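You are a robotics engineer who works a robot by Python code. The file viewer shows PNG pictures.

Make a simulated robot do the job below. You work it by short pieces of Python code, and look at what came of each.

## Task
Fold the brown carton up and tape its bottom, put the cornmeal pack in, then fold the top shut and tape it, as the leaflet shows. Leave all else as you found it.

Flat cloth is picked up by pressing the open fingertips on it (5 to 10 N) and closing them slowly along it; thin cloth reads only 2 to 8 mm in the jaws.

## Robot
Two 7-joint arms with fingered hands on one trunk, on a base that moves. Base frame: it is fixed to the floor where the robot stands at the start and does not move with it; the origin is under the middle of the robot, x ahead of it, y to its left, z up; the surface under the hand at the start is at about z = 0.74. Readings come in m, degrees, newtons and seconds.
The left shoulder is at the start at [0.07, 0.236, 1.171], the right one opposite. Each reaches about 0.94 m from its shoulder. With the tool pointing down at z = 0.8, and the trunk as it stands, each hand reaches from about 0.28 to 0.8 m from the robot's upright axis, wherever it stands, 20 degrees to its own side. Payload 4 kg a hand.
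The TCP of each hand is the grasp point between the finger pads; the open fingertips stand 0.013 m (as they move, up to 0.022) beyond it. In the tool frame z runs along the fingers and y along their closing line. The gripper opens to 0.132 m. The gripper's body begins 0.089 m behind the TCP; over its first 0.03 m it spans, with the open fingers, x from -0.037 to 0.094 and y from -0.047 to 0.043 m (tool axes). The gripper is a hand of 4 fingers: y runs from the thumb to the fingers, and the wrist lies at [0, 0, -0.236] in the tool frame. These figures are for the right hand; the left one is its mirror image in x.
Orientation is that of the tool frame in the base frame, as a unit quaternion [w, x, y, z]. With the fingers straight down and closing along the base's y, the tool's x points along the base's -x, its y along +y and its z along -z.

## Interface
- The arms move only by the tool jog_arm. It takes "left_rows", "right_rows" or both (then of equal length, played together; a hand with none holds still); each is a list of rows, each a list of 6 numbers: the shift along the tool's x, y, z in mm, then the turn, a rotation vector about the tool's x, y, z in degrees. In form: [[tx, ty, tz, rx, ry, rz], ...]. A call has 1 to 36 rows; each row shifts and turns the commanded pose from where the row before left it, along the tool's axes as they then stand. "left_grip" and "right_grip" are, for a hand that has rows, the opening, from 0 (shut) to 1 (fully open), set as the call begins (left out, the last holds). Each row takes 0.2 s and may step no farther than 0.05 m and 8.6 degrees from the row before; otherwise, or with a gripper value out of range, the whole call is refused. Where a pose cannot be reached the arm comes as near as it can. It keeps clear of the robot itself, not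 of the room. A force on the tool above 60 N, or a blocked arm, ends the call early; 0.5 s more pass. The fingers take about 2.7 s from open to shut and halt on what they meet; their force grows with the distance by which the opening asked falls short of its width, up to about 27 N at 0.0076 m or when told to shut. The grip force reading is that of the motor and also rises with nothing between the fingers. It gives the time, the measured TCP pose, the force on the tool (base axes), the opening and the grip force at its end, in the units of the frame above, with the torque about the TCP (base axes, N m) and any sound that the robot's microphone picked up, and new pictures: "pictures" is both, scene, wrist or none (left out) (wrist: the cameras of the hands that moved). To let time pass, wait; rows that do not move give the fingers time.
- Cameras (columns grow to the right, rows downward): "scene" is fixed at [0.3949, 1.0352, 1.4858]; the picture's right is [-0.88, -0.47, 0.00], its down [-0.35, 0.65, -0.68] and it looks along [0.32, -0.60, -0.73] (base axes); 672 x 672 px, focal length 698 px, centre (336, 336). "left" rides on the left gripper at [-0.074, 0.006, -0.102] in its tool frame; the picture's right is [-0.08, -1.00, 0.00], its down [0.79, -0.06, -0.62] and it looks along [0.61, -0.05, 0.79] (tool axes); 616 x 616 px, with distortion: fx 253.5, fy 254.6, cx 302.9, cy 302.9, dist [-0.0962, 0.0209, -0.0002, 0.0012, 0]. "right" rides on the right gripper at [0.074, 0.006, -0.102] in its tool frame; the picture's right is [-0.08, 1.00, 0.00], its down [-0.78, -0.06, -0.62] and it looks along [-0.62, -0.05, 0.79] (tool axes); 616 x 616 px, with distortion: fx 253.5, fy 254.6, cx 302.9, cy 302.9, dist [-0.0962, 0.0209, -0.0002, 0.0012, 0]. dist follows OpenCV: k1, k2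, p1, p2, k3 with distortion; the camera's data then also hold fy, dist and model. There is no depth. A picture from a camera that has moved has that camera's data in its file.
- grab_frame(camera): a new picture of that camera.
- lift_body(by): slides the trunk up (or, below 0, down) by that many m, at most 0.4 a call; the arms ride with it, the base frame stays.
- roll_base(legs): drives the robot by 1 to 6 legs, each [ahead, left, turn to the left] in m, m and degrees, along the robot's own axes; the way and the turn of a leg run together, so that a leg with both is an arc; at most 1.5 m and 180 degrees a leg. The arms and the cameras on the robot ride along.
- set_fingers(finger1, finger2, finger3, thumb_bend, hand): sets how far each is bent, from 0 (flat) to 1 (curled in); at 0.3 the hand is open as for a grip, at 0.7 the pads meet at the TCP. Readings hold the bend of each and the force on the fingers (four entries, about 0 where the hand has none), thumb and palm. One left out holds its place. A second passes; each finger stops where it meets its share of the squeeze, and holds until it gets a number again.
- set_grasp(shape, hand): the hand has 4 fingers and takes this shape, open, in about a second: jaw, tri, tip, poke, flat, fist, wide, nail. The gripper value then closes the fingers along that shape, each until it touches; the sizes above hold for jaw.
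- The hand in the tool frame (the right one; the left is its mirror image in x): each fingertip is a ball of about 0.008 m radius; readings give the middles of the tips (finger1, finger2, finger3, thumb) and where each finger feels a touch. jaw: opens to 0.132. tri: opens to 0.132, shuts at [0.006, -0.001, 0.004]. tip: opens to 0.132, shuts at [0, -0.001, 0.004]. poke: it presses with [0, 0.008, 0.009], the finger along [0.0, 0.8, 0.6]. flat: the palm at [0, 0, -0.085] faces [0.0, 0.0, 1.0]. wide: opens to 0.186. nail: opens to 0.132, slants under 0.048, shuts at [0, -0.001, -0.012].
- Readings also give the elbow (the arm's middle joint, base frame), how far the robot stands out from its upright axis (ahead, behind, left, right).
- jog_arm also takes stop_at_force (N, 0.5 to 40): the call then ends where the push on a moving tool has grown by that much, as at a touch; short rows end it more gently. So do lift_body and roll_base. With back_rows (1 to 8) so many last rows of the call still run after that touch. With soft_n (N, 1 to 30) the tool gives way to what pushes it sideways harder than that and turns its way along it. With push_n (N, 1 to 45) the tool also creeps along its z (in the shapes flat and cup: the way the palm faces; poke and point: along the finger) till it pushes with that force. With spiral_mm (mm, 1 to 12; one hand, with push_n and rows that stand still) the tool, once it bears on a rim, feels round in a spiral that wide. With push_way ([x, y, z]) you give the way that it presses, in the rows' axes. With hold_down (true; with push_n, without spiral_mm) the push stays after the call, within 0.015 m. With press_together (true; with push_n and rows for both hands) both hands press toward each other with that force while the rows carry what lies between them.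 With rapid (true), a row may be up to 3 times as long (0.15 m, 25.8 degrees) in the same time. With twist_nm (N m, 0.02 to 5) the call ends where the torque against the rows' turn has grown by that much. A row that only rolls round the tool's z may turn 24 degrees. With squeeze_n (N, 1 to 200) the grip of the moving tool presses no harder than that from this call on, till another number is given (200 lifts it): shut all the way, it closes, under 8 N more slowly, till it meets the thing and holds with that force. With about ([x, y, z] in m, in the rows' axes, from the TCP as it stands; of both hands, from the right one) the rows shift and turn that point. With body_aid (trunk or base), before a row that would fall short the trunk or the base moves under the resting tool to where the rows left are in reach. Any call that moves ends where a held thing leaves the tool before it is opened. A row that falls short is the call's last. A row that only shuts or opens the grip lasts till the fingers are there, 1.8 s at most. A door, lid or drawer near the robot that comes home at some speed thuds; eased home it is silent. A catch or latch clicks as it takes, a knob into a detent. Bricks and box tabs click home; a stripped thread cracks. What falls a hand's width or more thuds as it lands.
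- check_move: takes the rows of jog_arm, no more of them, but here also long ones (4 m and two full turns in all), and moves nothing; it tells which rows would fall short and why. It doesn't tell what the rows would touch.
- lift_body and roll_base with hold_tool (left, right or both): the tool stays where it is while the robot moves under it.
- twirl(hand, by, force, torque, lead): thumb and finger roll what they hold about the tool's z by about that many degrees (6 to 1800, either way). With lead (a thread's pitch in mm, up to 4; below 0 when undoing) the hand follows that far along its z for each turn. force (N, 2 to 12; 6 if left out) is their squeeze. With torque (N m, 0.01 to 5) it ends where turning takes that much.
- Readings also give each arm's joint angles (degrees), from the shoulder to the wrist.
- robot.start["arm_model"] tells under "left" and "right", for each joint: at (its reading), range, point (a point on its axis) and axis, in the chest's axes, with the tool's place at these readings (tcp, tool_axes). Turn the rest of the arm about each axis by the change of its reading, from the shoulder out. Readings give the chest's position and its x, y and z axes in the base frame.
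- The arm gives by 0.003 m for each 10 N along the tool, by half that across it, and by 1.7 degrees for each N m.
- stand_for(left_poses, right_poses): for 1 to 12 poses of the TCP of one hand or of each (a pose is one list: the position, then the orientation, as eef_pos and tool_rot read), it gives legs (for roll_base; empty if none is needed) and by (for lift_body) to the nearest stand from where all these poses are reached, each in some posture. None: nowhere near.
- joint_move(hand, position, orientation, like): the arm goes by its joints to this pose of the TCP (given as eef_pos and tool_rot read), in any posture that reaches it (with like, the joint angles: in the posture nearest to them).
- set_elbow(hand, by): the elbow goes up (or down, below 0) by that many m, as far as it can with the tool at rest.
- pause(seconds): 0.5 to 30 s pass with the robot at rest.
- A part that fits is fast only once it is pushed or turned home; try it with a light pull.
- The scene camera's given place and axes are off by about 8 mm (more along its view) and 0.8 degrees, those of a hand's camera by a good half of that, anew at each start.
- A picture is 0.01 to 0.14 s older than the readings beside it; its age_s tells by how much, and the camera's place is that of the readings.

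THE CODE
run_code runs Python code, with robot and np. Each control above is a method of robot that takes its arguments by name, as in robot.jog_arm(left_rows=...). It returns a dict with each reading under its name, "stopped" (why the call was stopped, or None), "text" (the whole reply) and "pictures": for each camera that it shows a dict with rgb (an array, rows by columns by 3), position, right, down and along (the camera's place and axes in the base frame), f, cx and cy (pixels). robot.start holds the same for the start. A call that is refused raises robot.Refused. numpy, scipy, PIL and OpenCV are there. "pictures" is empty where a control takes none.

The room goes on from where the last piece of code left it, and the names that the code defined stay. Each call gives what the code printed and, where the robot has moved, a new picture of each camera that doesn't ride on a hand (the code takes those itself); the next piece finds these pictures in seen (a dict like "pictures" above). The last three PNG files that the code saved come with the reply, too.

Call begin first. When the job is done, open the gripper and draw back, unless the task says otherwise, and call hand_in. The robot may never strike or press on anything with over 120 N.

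Request:
begin()

```text
The code runs in /workdir/runs/start0.
time: 0.0
left_eef_pos: [0.339, 0.4471, 0.9779]
left_tool_rot: [-0.001, -0.001, 1.0, 0.0]
left_ft_force: [0.5, 0.3, 0.2]
left_torque: [0.01, -0.03, 0.0]
left_grip_width: 0.1319
left_grip_force: 0.1
left_shape: jaw
left_bend: [0.3, 0.3, 0.3, 0.3]
left_finger forces: [0.0, 0.1, 0.1, 0.0, 0.1, 0.0]
left_fingertips: [[-0.0234, 0.0737, 0.0049], [0.0002, 0.0742, 0.0052], [0.0233, 0.0746, 0.0045], [0.0004, -0.0755, 0.0037]]
left_joint angles: [10.3, 126.3, -11.0, 130.8, -65.9, 27.0, -140.2]
left_elbow: [0.0637, 0.5202, 1.3761]
right_eef_pos: [0.4839, 0.0383, 0.9495]
right_tool_rot: [-0.001, 0.0, 1.0, -0.001]
right_ft_force: [0.3, -0.1, 0.2]
right_torque: [-0.02, -0.02, -0.01]
right_grip_width: 0.132
right_grip_force: 0.0
right_shape: jaw
right_bend: [0.3, 0.3, 0.3, 0.3]
right_finger forces: [0.0, 0.0, 0.0, 0.0, 0.1, 0.0]
right_fingertips: [[0.0223, 0.0737, 0.0044], [0.0005, 0.0746, 0.0051], [-0.0231, 0.0746, 0.0051], [-0.0006, -0.0754, 0.0042]]
right_joint angles: [118.5, 3.9, -109.2, 95.5, -70.2, 26.6, 91.5]
right_elbow: [0.3808, -0.2293, 1.3302]
trunk travel left (down, up): [-0.65, 0.29]
robot x, y, heading: [-0.0028, -0.0034, 0.1]
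stands out: [0.527, 0.288, 0.605, 0.303]
chest position: [0.0025, 0.0025, 1.171]
chest axes: [[1.0, 0.0, -0.0027], [0.0, 1.0, -0.0018], [0.0027, 0.0018, 1.0]]
at 0 s; pictures: scene
```

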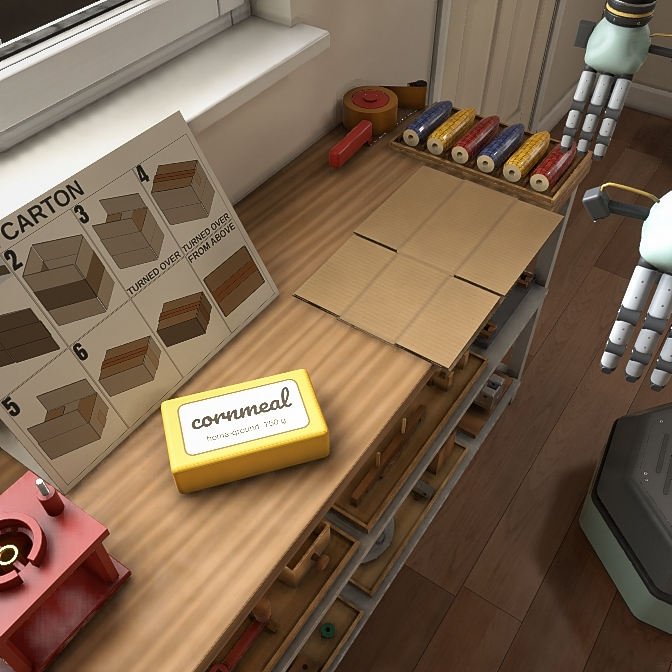

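```python
from PIL import Image
import json
print(robot.start.keys())
print(robot.start['arm_model'])
for c in ['scene','left','right']:
    r=robot.grab_frame(camera=c)
    p=r['pictures'][c]
    print(c,{k:v for k,v in p.items() if k!='rgb'})
    Image.fromarray(p['rgb']).resize((1232,1232),Image.LANCZOS).save(f'{c}.png')
print(r['text'])
```

```text
dict_keys(['stopped', 'text', 'time', 'left_eef_pos', 'left_tool_rot', 'left_ft_force', 'left_torque', 'left_grip_width', 'left_grip_force', 'left_shape', 'left_bend', 'left_finger forces', 'left_fingertips', 'left_joint angles', 'left_elbow', 'right_eef_pos', 'right_tool_rot', 'right_ft_force', 'right_torque', 'right_grip_width', 'right_grip_force', 'right_shape', 'right_bend', 'right_finger forces', 'right_fingertips', 'right_joint angles', 'right_elbow', 'trunk travel left (down, up)', 'robot x, y, heading', 'stands out', 'chest position', 'chest axes', 'pictures', 'arm_model'])
{'left': {'at': [10.28, 126.27, -11.03, 130.83, -65.91, 27.01, -140.21], 'range': [[-66.0, 170.0], [-23.0, 147.0], [-147.0, 147.0], [2.0, 144.0], [-84.0, 84.0], [-115.0, 115.0], [-172.0, 172.0]], 'point': [[0.0668, 0.1601, 0.0008], [0.0668, 0.2334, 0.0009], [0.0556, 0.3173, 0.0617], [0.0608, 0.5166, 0.2043], [0.3088, 0.4146, 0.1174], [0.3319, 0.4421, 0.0477], [0.3321, 0.4423, -0.0073]], 'axis': [[0.0, -1.0, -0.0018], [0.9835, -0.0003, 0.1811], [0.1071, -0.8052, -0.5833], [-0.0449, 0.5821, -0.8119], [-0.5683, -0.6832, -0.4585], [-0.7683, 0.6401, -0.0014], [-0.0042, -0.0029, 1.0]], 'slides': [False, False, False, False, False, False, False], 'tcp': [0.3329, 0.4428, -0.1887], 'tool_axes': [[-1.0, 0.0, -0.0042], [0.0, 1.0, 0.0029], [0.0042, 0.0029, -1.0]]}, 'right': {'at': [118.47, 3.89, -109.2, 95.5, -70.19, 26.56, 91.46], 'range': [[-66.0, 170.0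], [-23.0, 147.0], [-147.0, 147.0], [2.0, 144.0], [-84.0, 84.0], [-115.0, 115.0], [-172.0, 172.0]], 'point': [[0.0668, -0.1644, 0.0002], [0.0668, -0.2376, 0.0], [0.1581, -0.2448, 0.0498], [0.3777, -0.2319, 0.158], [0.4418, 0.0335, 0.0879], [0.4772, 0.0345, 0.0178], [0.4775, 0.0346, -0.0372]], 'axis': [[0.0, -1.0, -0.0018], [0.4791, 0.0016, -0.8778], [0.8757, -0.0687, 0.4779], [-0.4328, 0.3266, 0.8402], [0.8922, 0.0219, 0.4511], [-0.0254, 0.9997, 0.0018], [0.0044, 0.0019, -1.0]], 'slides': [False, False, False, False, False, False, False], 'tcp': [0.4783, 0.035, -0.2185], 'tool_axes': [[-1.0, 0.0001, -0.0044], [0.0, 1.0, 0.0019], [0.0044, 0.0019, -1.0]]}}
scene {'position': array([0.3949, 1.0352, 1.4858]), 'right': array([-0.8816, -0.472 ,  0.    ]), 'down': array([-0.3454,  0.6451, -0.6815]), 'along': array([ 0.3217, -0.6008, -0.7318]), 'f': 697.8, 'cx': 336.0, 'cy': 336.0, 'age_s': 0.016}
left {'position': array([0.4126, 0.4522, 1.0796]), 'right': array([ 7.71e-02, -9.97e-01, -5.00e-04]), 'down': array([-0.7837, -0.0609,  0.6181]), 'along': array([-0.6163, -0.0473, -0.7861]), 'f': 253.5, 'cx': 302.9, 'cy': 302.9, 'fy': 254.6, 'dist': array([-0.0962,  0.0209, -0.0002,  0.0012,  0.    ]), 'model': 'radial', 'age_s': 0.017}
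right {'position': array([0.4114, 0.0435, 1.0503]), 'right': array([ 0.0786,  0.9969, -0.    ]), 'down': array([ 0.7852, -0.0618,  0.6161]), 'along': array([ 0.6141, -0.0483, -0.7877]), 'f': 253.5, 'cx': 302.9, 'cy': 302.9, 'fy': 254.6, 'dist': array([-0.0962,  0.0209, -0.0002,  0.0012,  0.    ]), 'model': 'radial', 'age_s': 0.027}
taken
at 0 s; pictures: scene.png, left.png, right.png
```

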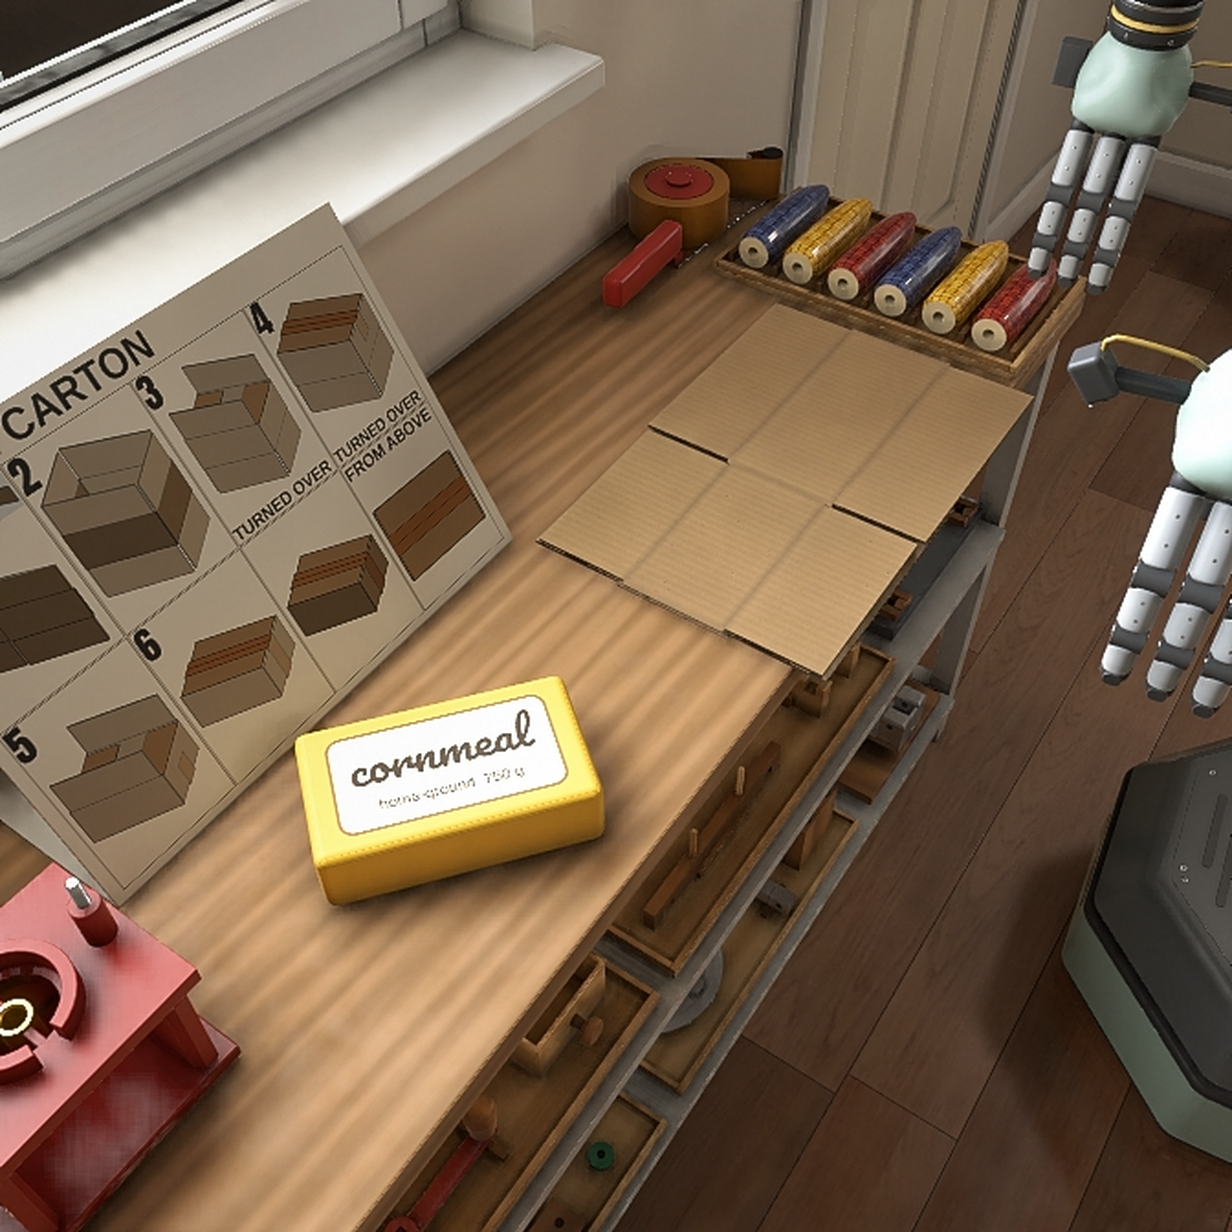

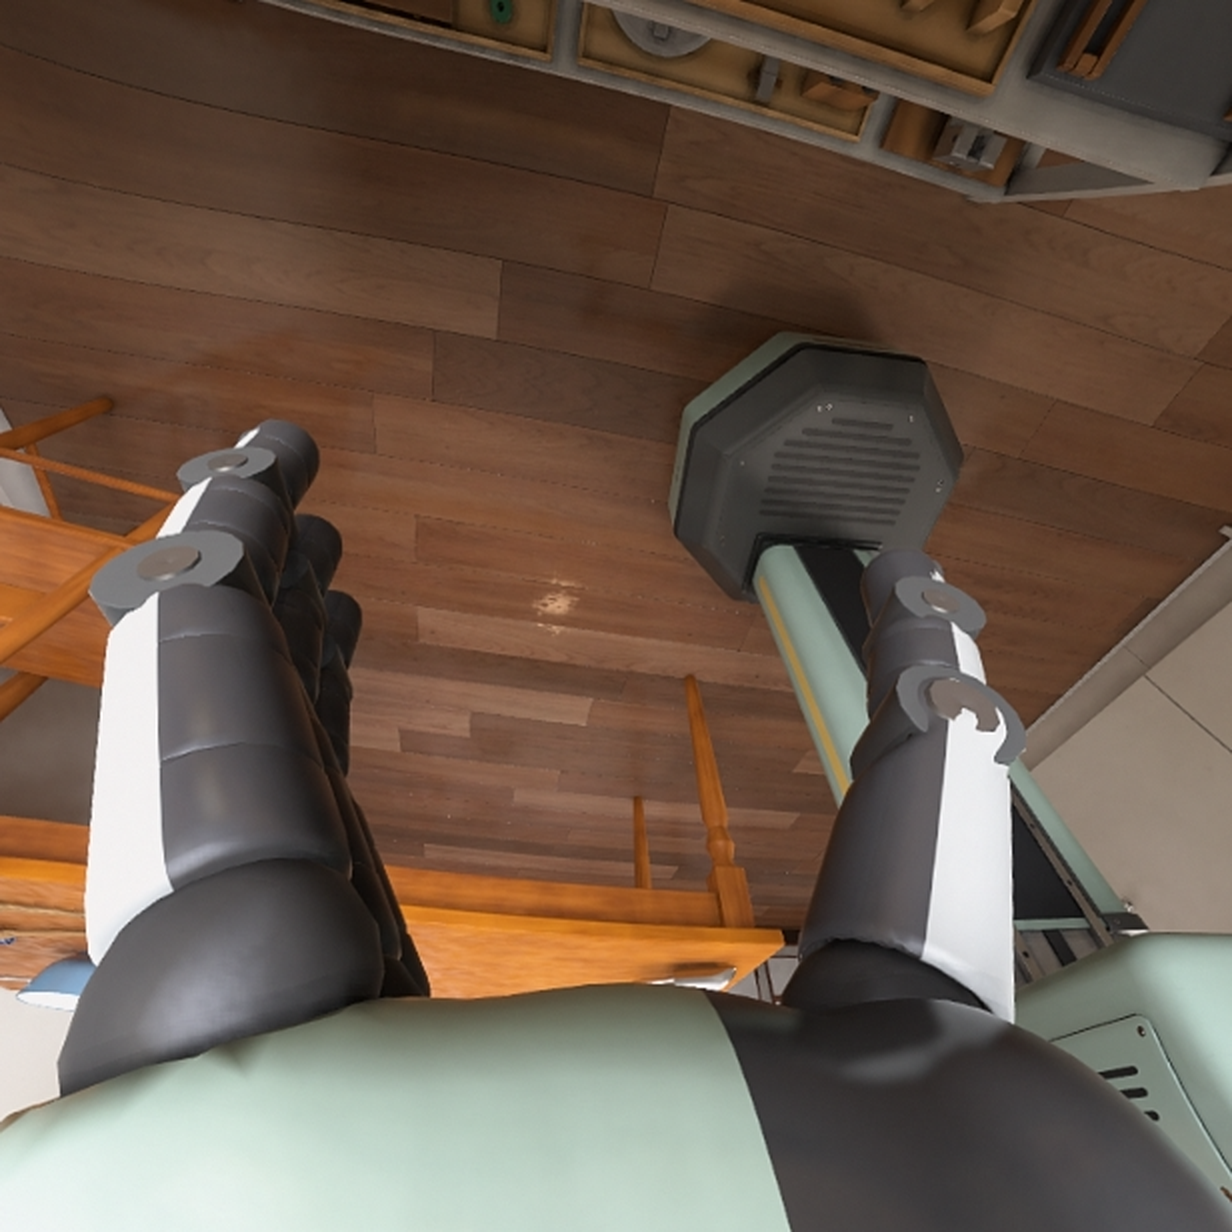

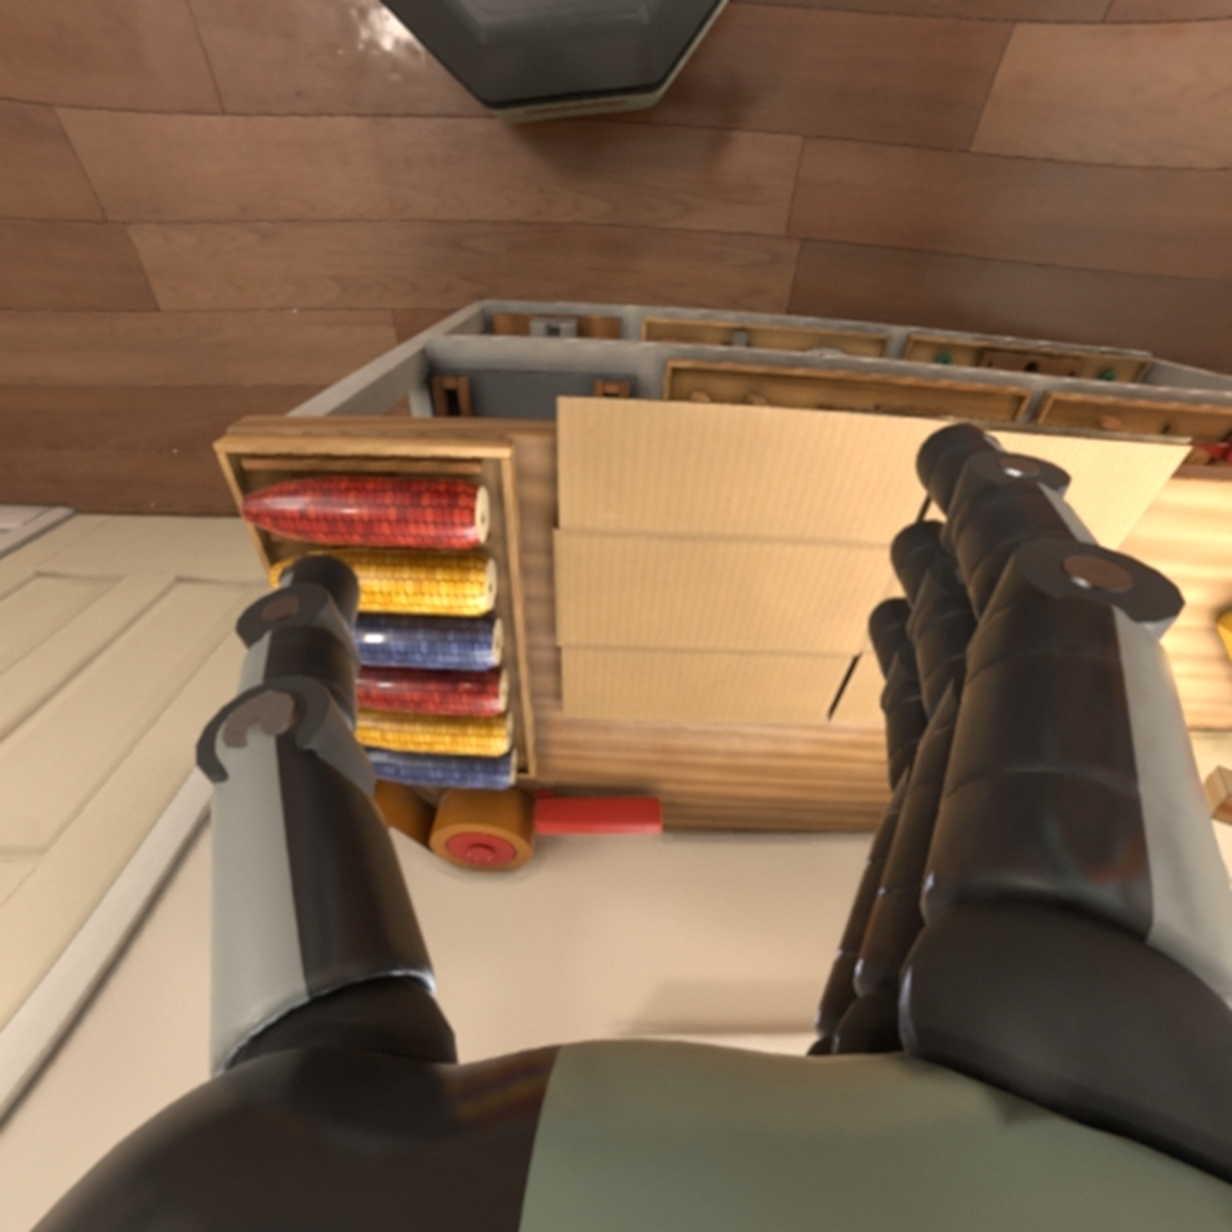

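```python
import cv2, time
from scipy.spatial.transform import Rotation as Rot, Slerp
np.set_printoptions(precision=4,suppress=True,linewidth=150)
S={'r':robot.start}
def upd(r):
    if 'left_eef_pos' in r: S['r']=r
    return r
def q2R(q): return Rot.from_quat([q[1],q[2],q[3],q[0]]).as_matrix()
def R2q(R):
    q=Rot.from_matrix(R).as_quat(); return [q[3],q[0],q[1],q[2]]
def pose(h):
    r=S['r']; return np.array(r[h+'_eef_pos']),q2R(r[h+'_tool_rot'])
def ray(p,u,v):
    if 'dist' in p:
        K=np.array([[p['f'],0,p['cx']],[0,p['fy'],p['cy']],[0,0,1]])
        x,y=cv2.undistortPointsIter(np.array([[[u,v]]],float),K,np.array(p['dist']),None,None,(3,100,1e-9))[0,0]
    else:
        x=(u-p['cx'])/p['f']; y=(v-p['cy'])/p['f']
    d=np.array(p['along'])+x*np.array(p['right'])+y*np.array(p['down'])
    return np.array(p['position']),d/np.linalg.norm(d)
def onz(p,u,v,z):
    o,d=ray(p,u,v); return o+d*(z-o[2])/d[2]
def proj(p,X):
    X=np.array(X,float)-p['position']
    x=X@p['right']; y=X@p['down']; z=X@p['along']
    x/=z;y/=z
    if 'dist' in p:
        k1,k2,p1,p2,k3=p['dist']; r2=x*x+y*y
        s=1+k1*r2+k2*r2*r2
        x,y=x*s+2*p1*x*y+p2*(r2+2*x*x), y*s+p1*(r2+2*y*y)+2*p2*x*y
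        return np.array([p['f']*x+p['cx'],p['fy']*y+p['cy']]).T
    return np.array([p['f']*x+p['cx'],p['f']*y+p['cy']]).T
def tri(obs):
    A=np.zeros((3,3));b=np.zeros(3)
    rs=[ray(*o) for o in obs]
    for o,d in rs:
        M=np.eye(3)-np.outer(d,d);A+=M;b+=M@o
    X=np.linalg.solve(A,b)
    return X,[round(float(np.linalg.norm(np.cross(X-o,d))),4) for o,d in rs]
def grab(c):
    return robot.grab_frame(camera=c)['pictures'][c]
def crop(p,box,name,scale=4,grid=True):
    from PIL import ImageDraw
    im=Image.fromarray(p['rgb']).crop(box).resize(((box[2]-box[0])*scale,(box[3]-box[1])*scale),Image.BICUBIC)
    if grid:
        d=ImageDraw.Draw(im)
        st=20 if scale>=4 else 50
        for u in range((box[0]//st+1)*st,box[2],st):
            d.line([((u-box[0]+.5)*scale,0),((u-box[0]+.5)*scale,8)],fill=(0,255,255)); d.text(((u-box[0])*scale-6,10),str(u),fill=(0,255,255))
        for v in range((box[1]//st+1)*st,box[3],st):
            d.line([(0,(v-box[1]+.5)*scale),(8,(v-box[1]+.5)*scale)],fill=(0,255,255)); d.text((10,(v-box[1])*scale-4),str(v),fill=(0,255,255))
    im.save(name)
sc0=grab('scene'); r0=grab('right')
crop(sc0,(0,100,300,500),'a.png',3)
crop(sc0,(310,60,470,190),'b.png',7)
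crop(sc0,(280,150,580,390),'c.png',4)
for n,(u,v) in dict(A=(293,295),B=(450,368),C=(563,216),D=(424,166),pack1=(161,402),pack2=(304,368),pack3=(327,432),pack4=(174,474),handle=(333,160),roll=(370,100)).items():
    print(n,onz(sc0,u,v,0.745))
```

```text
A [0.8193 0.3824 0.745 ]
B [0.552  0.4058 0.745 ]
C [ 0.5086 -0.0078  0.745 ]
D [ 0.7807 -0.0352  0.745 ]
pack1 [0.8695 0.6431 0.745 ]
pack2 [0.7311 0.5017 0.745 ]
pack3 [0.6511 0.5812 0.745 ]
pack4 [0.7865 0.7243 0.745 ]
handle [0.9408 0.0277 0.745 ]
roll [ 0.9794 -0.209   0.745 ]
at 0 s; pictures: a.png, b.png, c.png
```

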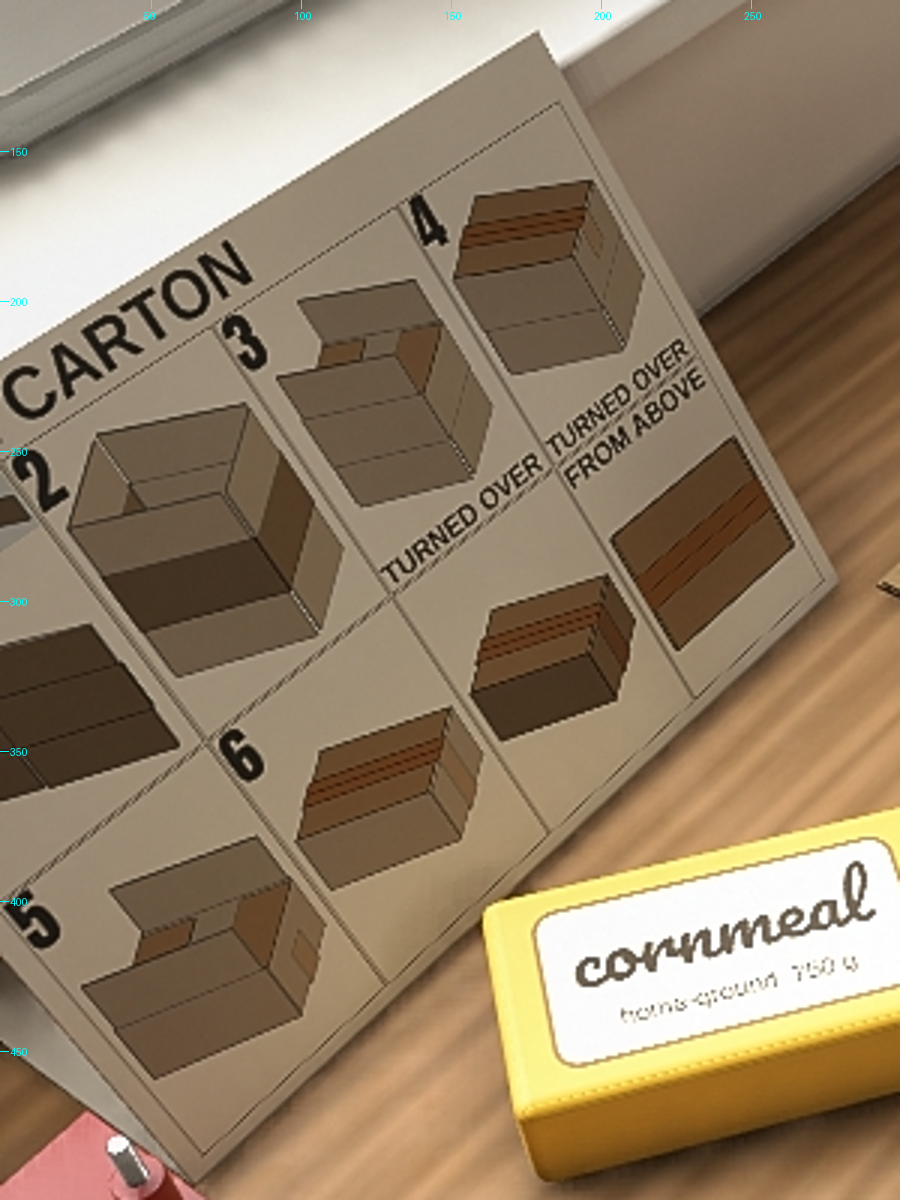

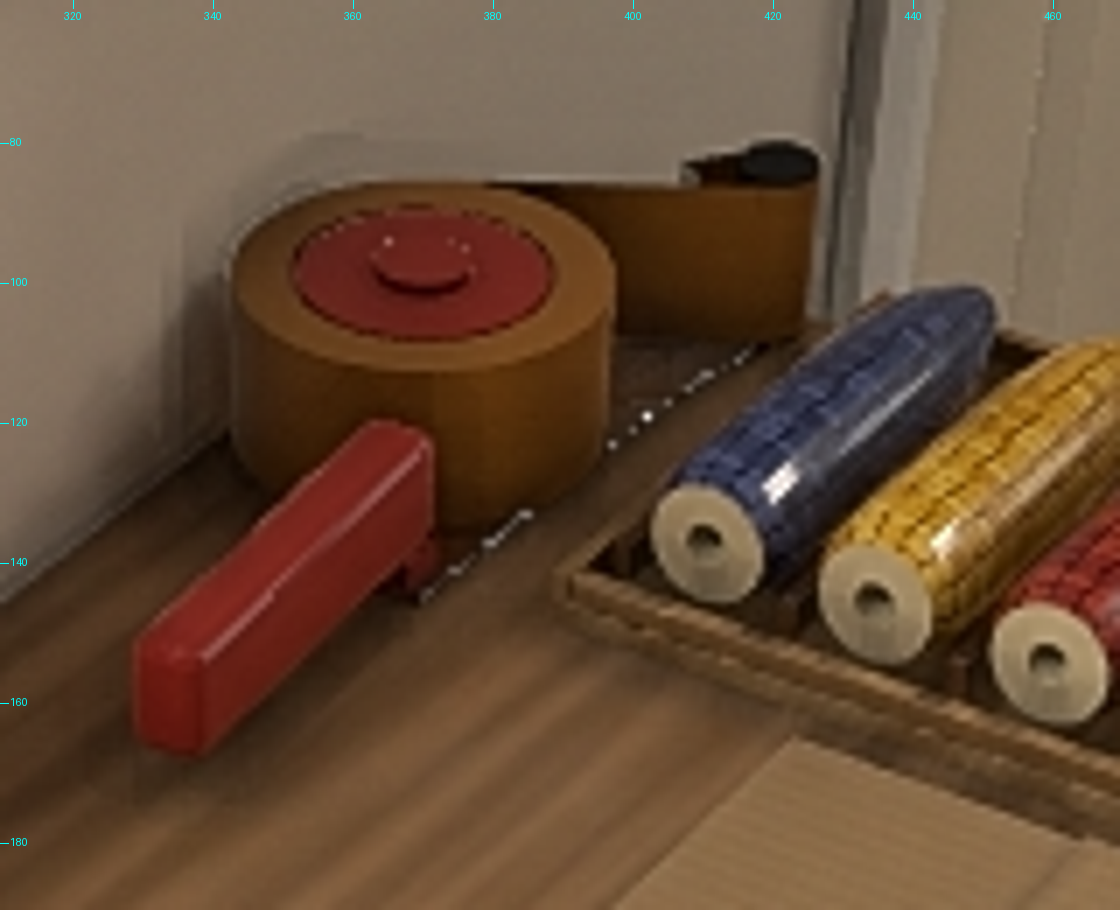

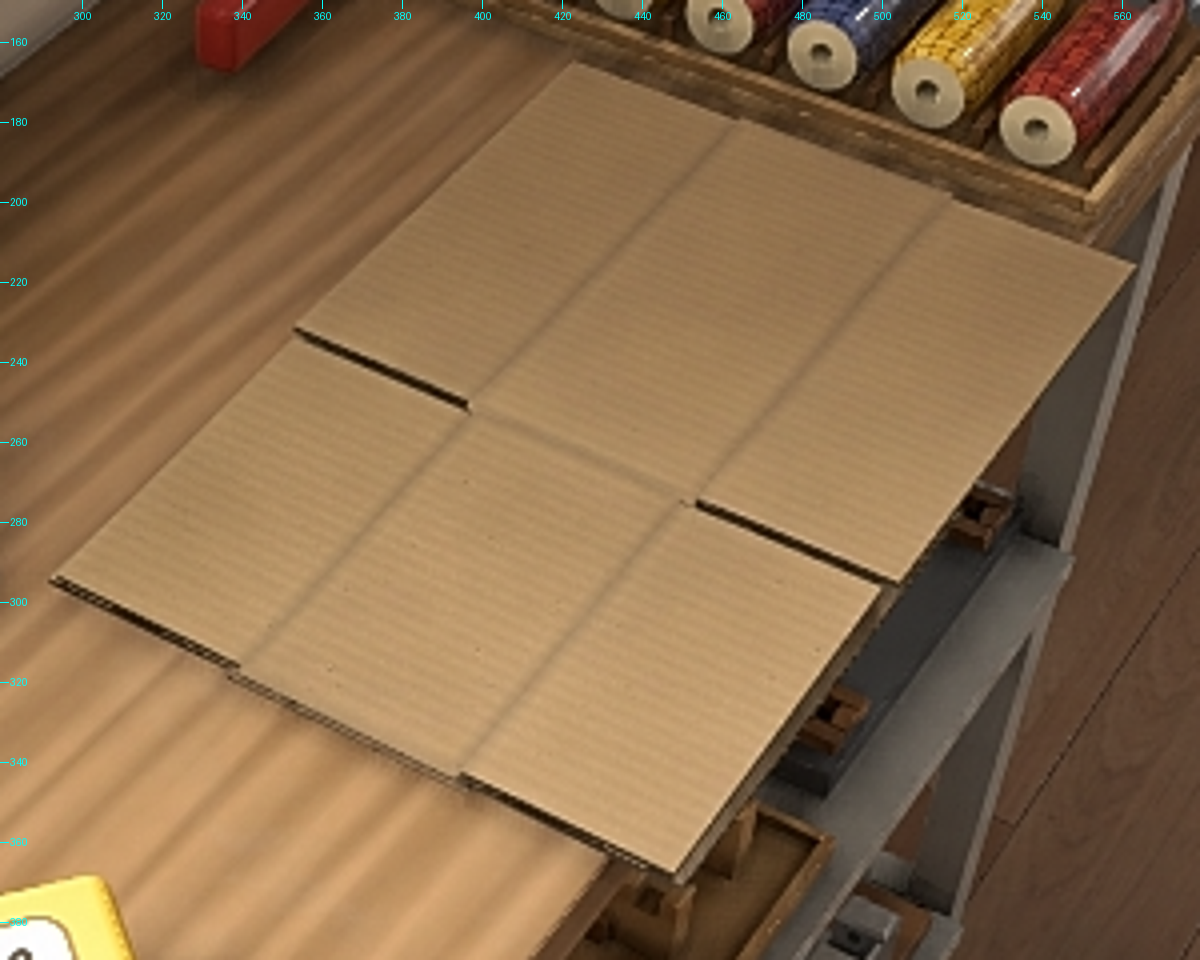

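```python
def Rxyz(x=None,y=None,z=None):
    n=lambda a:np.array(a,float)/np.linalg.norm(a)
    if x is None:
        z=n(z); y=n(np.array(y,float)-z*(z@np.array(y,float))); x=np.cross(y,z)
    elif y is None:
        z=n(z); x=n(np.array(x,float)-z*(z@np.array(x,float))); y=np.cross(z,x)
    else:
        x=n(x); y=n(np.array(y,float)-x*(x@np.array(y,float))); z=np.cross(x,y)
    return np.column_stack([x,y,z])
def rot(ax,deg):
    a={'x':[1,0,0],'y':[0,1,0],'z':[0,0,1]}.get(ax) if isinstance(ax,str) else ax
    a=np.array(a,float);return Rot.from_rotvec(a/np.linalg.norm(a)*np.radians(deg)).as_matrix()
def nsteps(p0,R0,p1,R1,step,astep):
    ang=np.degrees(np.linalg.norm(Rot.from_matrix(R0.T@R1).as_rotvec()))
    return max(1,int(np.ceil(np.linalg.norm(np.array(p1)-p0)/step-1e-6)),int(np.ceil(ang/astep-1e-6)))
def interp(p0,R0,p1,R1,n):
    rv=Rot.from_matrix(R0.T@R1).as_rotvec()
    return [(p0+(np.array(p1)-p0)*i/n,R0@Rot.from_rotvec(rv*i/n).as_matrix()) for i in range(1,n+1)]
def torows(p,R,poses):
    rows=[]
    for p1,R1 in poses:
        rows.append([float(a) for a in list(R.T@(np.array(p1)-p)*1000)+list(np.degrees(Rot.from_matrix(R.T@R1).as_rotvec()))])
        p,R=np.array(p1),R1
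    return rows
def path(h,wps,step=0.03,astep=7):
    p,R=pose(h); out=[]
    for p1,R1 in wps:
        p1=p if p1 is None else np.array(p1,float); R1=R if R1 is None else R1
        out+=interp(p,R,p1,R1,nsteps(p,R,p1,R1,step,astep)); p,R=p1,R1
    return out
def st(h=None):
    r=S['r']
    for k in ([h] if h else ['left','right']):
        p,R=pose(k)
        print(k,'p',p,'z',R[:,2].round(2),'y',R[:,1].round(2),'F',r[k+'_ft_force'],'w',r[k+'_grip_width'],'gf',r[k+'_grip_force'],'ff',r[k+'_finger forces'])
def rep(r):
    if r['stopped']: print('STOPPED:',r['stopped'])
    for l in r['text'].split('\n'):
        if not any(l.startswith(a) for a in ('time','left_','right_','trunk travel','robot x','stands out','chest ','at ')): print('>>',l)
def go(h,*wps,step=0.03,astep=7,grip=None,quiet=False,**kw):
    poses=path(h,wps,step,astep); p,R=pose(h); rows=torows(p,R,poses)
    for i in range(0,len(rows),36):
        a={h+'_rows':rows[i:i+36]}
        if grip is not None: a[h+'_grip']=grip
        r=upd(robot.jog_arm(**a,**kw)); rep(r)
        if r['stopped']: break
    p,R=pose(h)
    e=np.linalg.norm(p-poses[-1][0]); ea=np.degrees(np.linalg.norm(Rot.from_matrix(R.T@poses[-1][1]).as_rotvec()))
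    if not quiet: st(h)
    if e>0.003 or ea>2: print('  off by',round(e,4),round(ea,1))
    return r
def chk(h,*wps):
    poses=path(h,wps,0.15,25); p,R=pose(h)
    r=robot.check_move(**{h+'_rows':torows(p,R,poses)}); print(len(poses),'rows:',r['text'])
    return r
def look(c,name=None,s=2):
    p=grab(c); n=p['rgb'].shape[0]
    crop(p,(0,0,n,n),name or c+'.png',s); return p
DOWN=Rxyz(y=[0,1,0],z=[0,0,-1])
Rl=rot('y',-80)@DOWN
print(Rl)
r=chk('left',([0.62,0.55,1.0],Rl))
print(r.keys())
```

```text
[[-0.1736  0.      0.9848]
 [ 0.      1.      0.    ]
 [-0.9848  0.     -0.1736]]
4 rows: every row is in reach
left fingertips at the last pose, as now bent (base frame): [[0.627, 0.622, 1.024], [0.623, 0.622, 1.001], [0.619, 0.622, 0.978], [0.622, 0.472, 1.001]]
dict_keys(['stopped', 'text', 'every row is in reach', 'left fingertips at the last pose, as now bent (base frame)', 'pictures'])
at 0 s; pictures: scene
```

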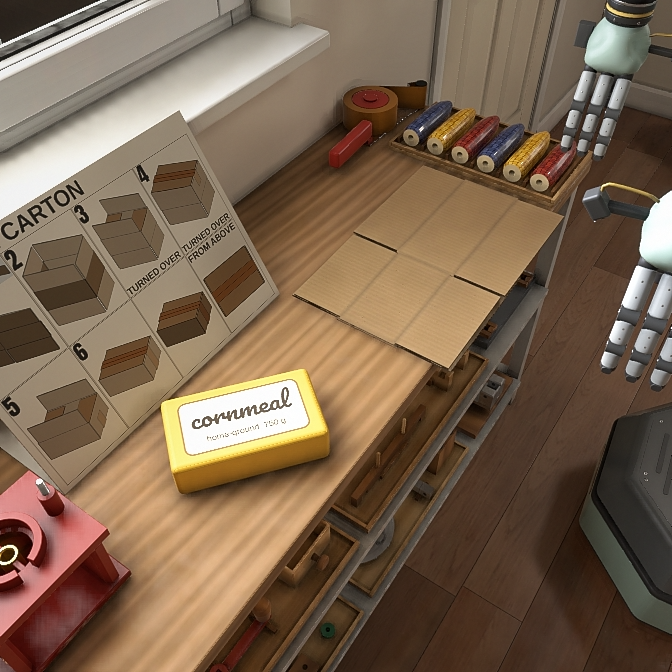

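```python
go('left',([0.66,0.58,0.98],rot('y',-70)@DOWN))
l1=look('left')
print(S['r']['text'])
```

```text
>> left joints allow a turn about the tool's z of: [40.0, -350.0]
left p [0.6586 0.5769 0.9816] z [ 0.94 -0.01 -0.34] y [0.01 1.   0.  ] F [0.4, 0.2, -0.8] w 0.1319 gf 0.0 ff [0.0, 0.0, 0.0, 0.0, 0.0, 0.0]
  off by 0.0038 0.5
time: 3.9
left_eef_pos: [0.6586, 0.5769, 0.9816]
left_tool_rot: [0.573, 0.004, 0.819, -0.002]
left_ft_force: [0.4, 0.2, -0.8]
left_torque: [0.03, -0.02, 0.02]
left_grip_width: 0.1319
left_grip_force: 0.0
left_shape: jaw
left_bend: [0.3, 0.3, 0.3, 0.3]
left_finger forces: [0.0, 0.0, 0.0, 0.0, 0.0, 0.0]
left_fingertips: [[-0.0234, 0.0737, 0.0049], [0.0002, 0.0742, 0.0052], [0.0233, 0.0746, 0.0045], [0.0004, -0.0755, 0.0037]]
left_joint angles: [-8.6, 99.9, -17.4, 98.3, 6.4, -6.1, -171.6]
left_elbow: [0.1056, 0.5818, 1.2168]
right_eef_pos: [0.4838, 0.0381, 0.95]
right_tool_rot: [-0.001, 0.0, 1.0, -0.002]
right_ft_force: [0.4, -0.1, 0.5]
right_torque: [-0.03, 0.0, 0.01]
right_grip_width: 0.132
right_grip_force: 0.0
right_shape: jaw
right_bend: [0.3, 0.3, 0.3, 0.3]
right_finger forces: [0.1, 0.1, 0.1, 0.0, 0.1, 0.1]
right_fingertips: [[0.0223, 0.0737, 0.0044], [0.0005, 0.0746, 0.0051], [-0.0231, 0.0746, 0.0051], [-0.0006, -0.0754, 0.0042]]
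right_joint angles: [118.5, 3.9, -109.2, 95.6, -70.2, 26.6, 91.5]
right_elbow: [0.3808, -0.2293, 1.3302]
left joints allow a turn about the tool's z of: [40.0, -350.0]
trunk travel left (down, up): [-0.65, 0.29]
robot x, y, heading: [-0.0028, -0.0034, 0.1]
stands out: [0.683, 0.288, 0.66, 0.303]
chest position: [0.0039, 0.0024, 1.171]
chest axes: [[1.0, 0.0, -0.0029], [0.0, 1.0, -0.0021], [0.0029, 0.0021, 1.0]]
at 4 s; pictures: scene, left.png
```

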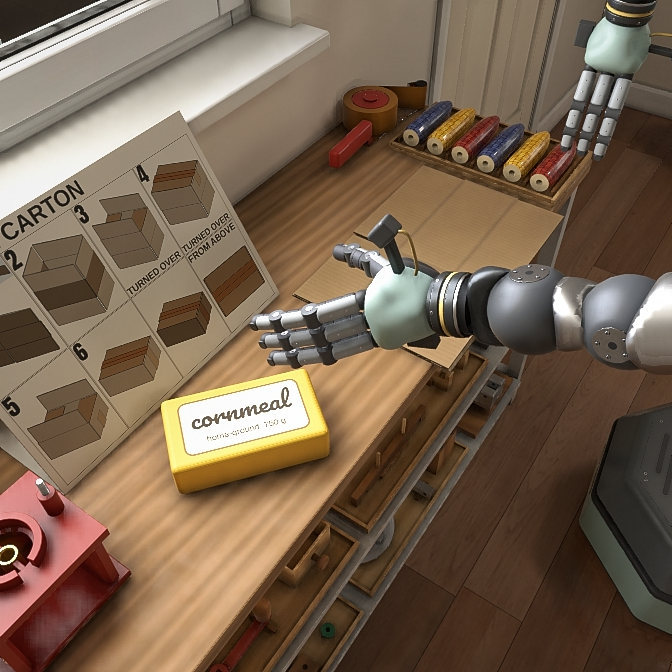

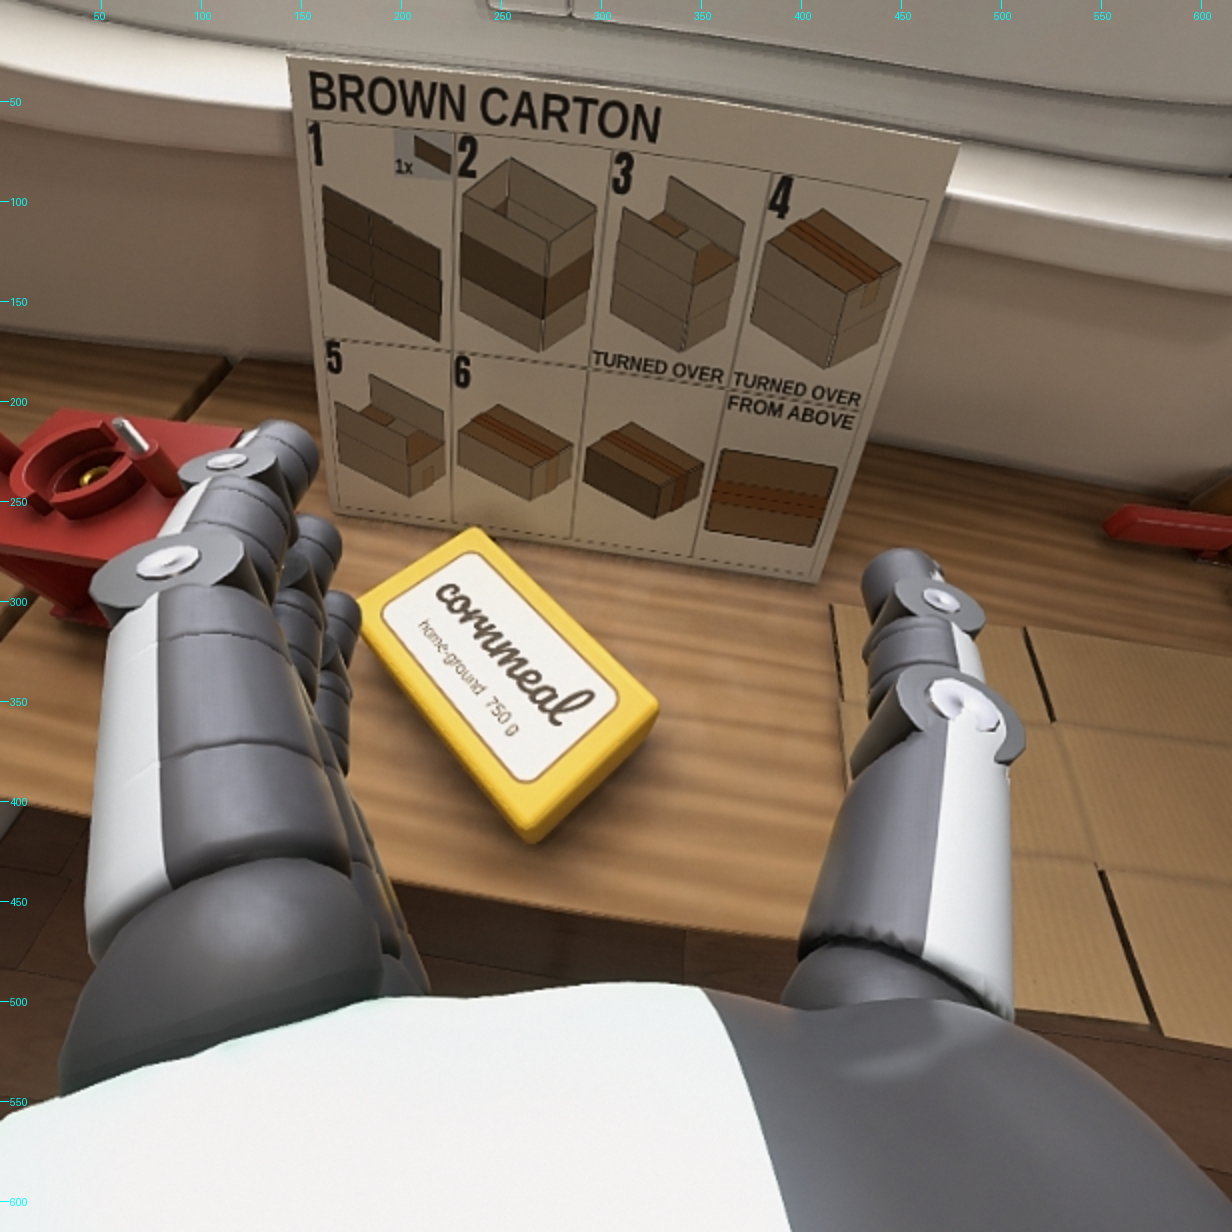

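```python
go('left',([0.77,0.57,0.93],rot('y',-88)@DOWN))
l2=look('left')
crop(l2,(90,0,520,330),'a.png',3)
```

```text
>> left hand out of reach, approached as far as the arm can: row 4 (row 4: joint 1 at its end (1 is at the shoulder); short by 0.014 m and 2.0 degrees)
>> left joints allow a turn about the tool's z of: [30.0, -320.0]
left p [0.7361 0.5712 0.947 ] z [ 0.99  0.   -0.13] y [0. 1. 0.] F [0.7, -0.4, 0.1] w 0.1319 gf 0.0 ff [0.1, 0.0, 0.1, 0.0, 0.0, 0.0]
  off by 0.0379 5.4
at 6 s; pictures: scene, left.png, a.png
```

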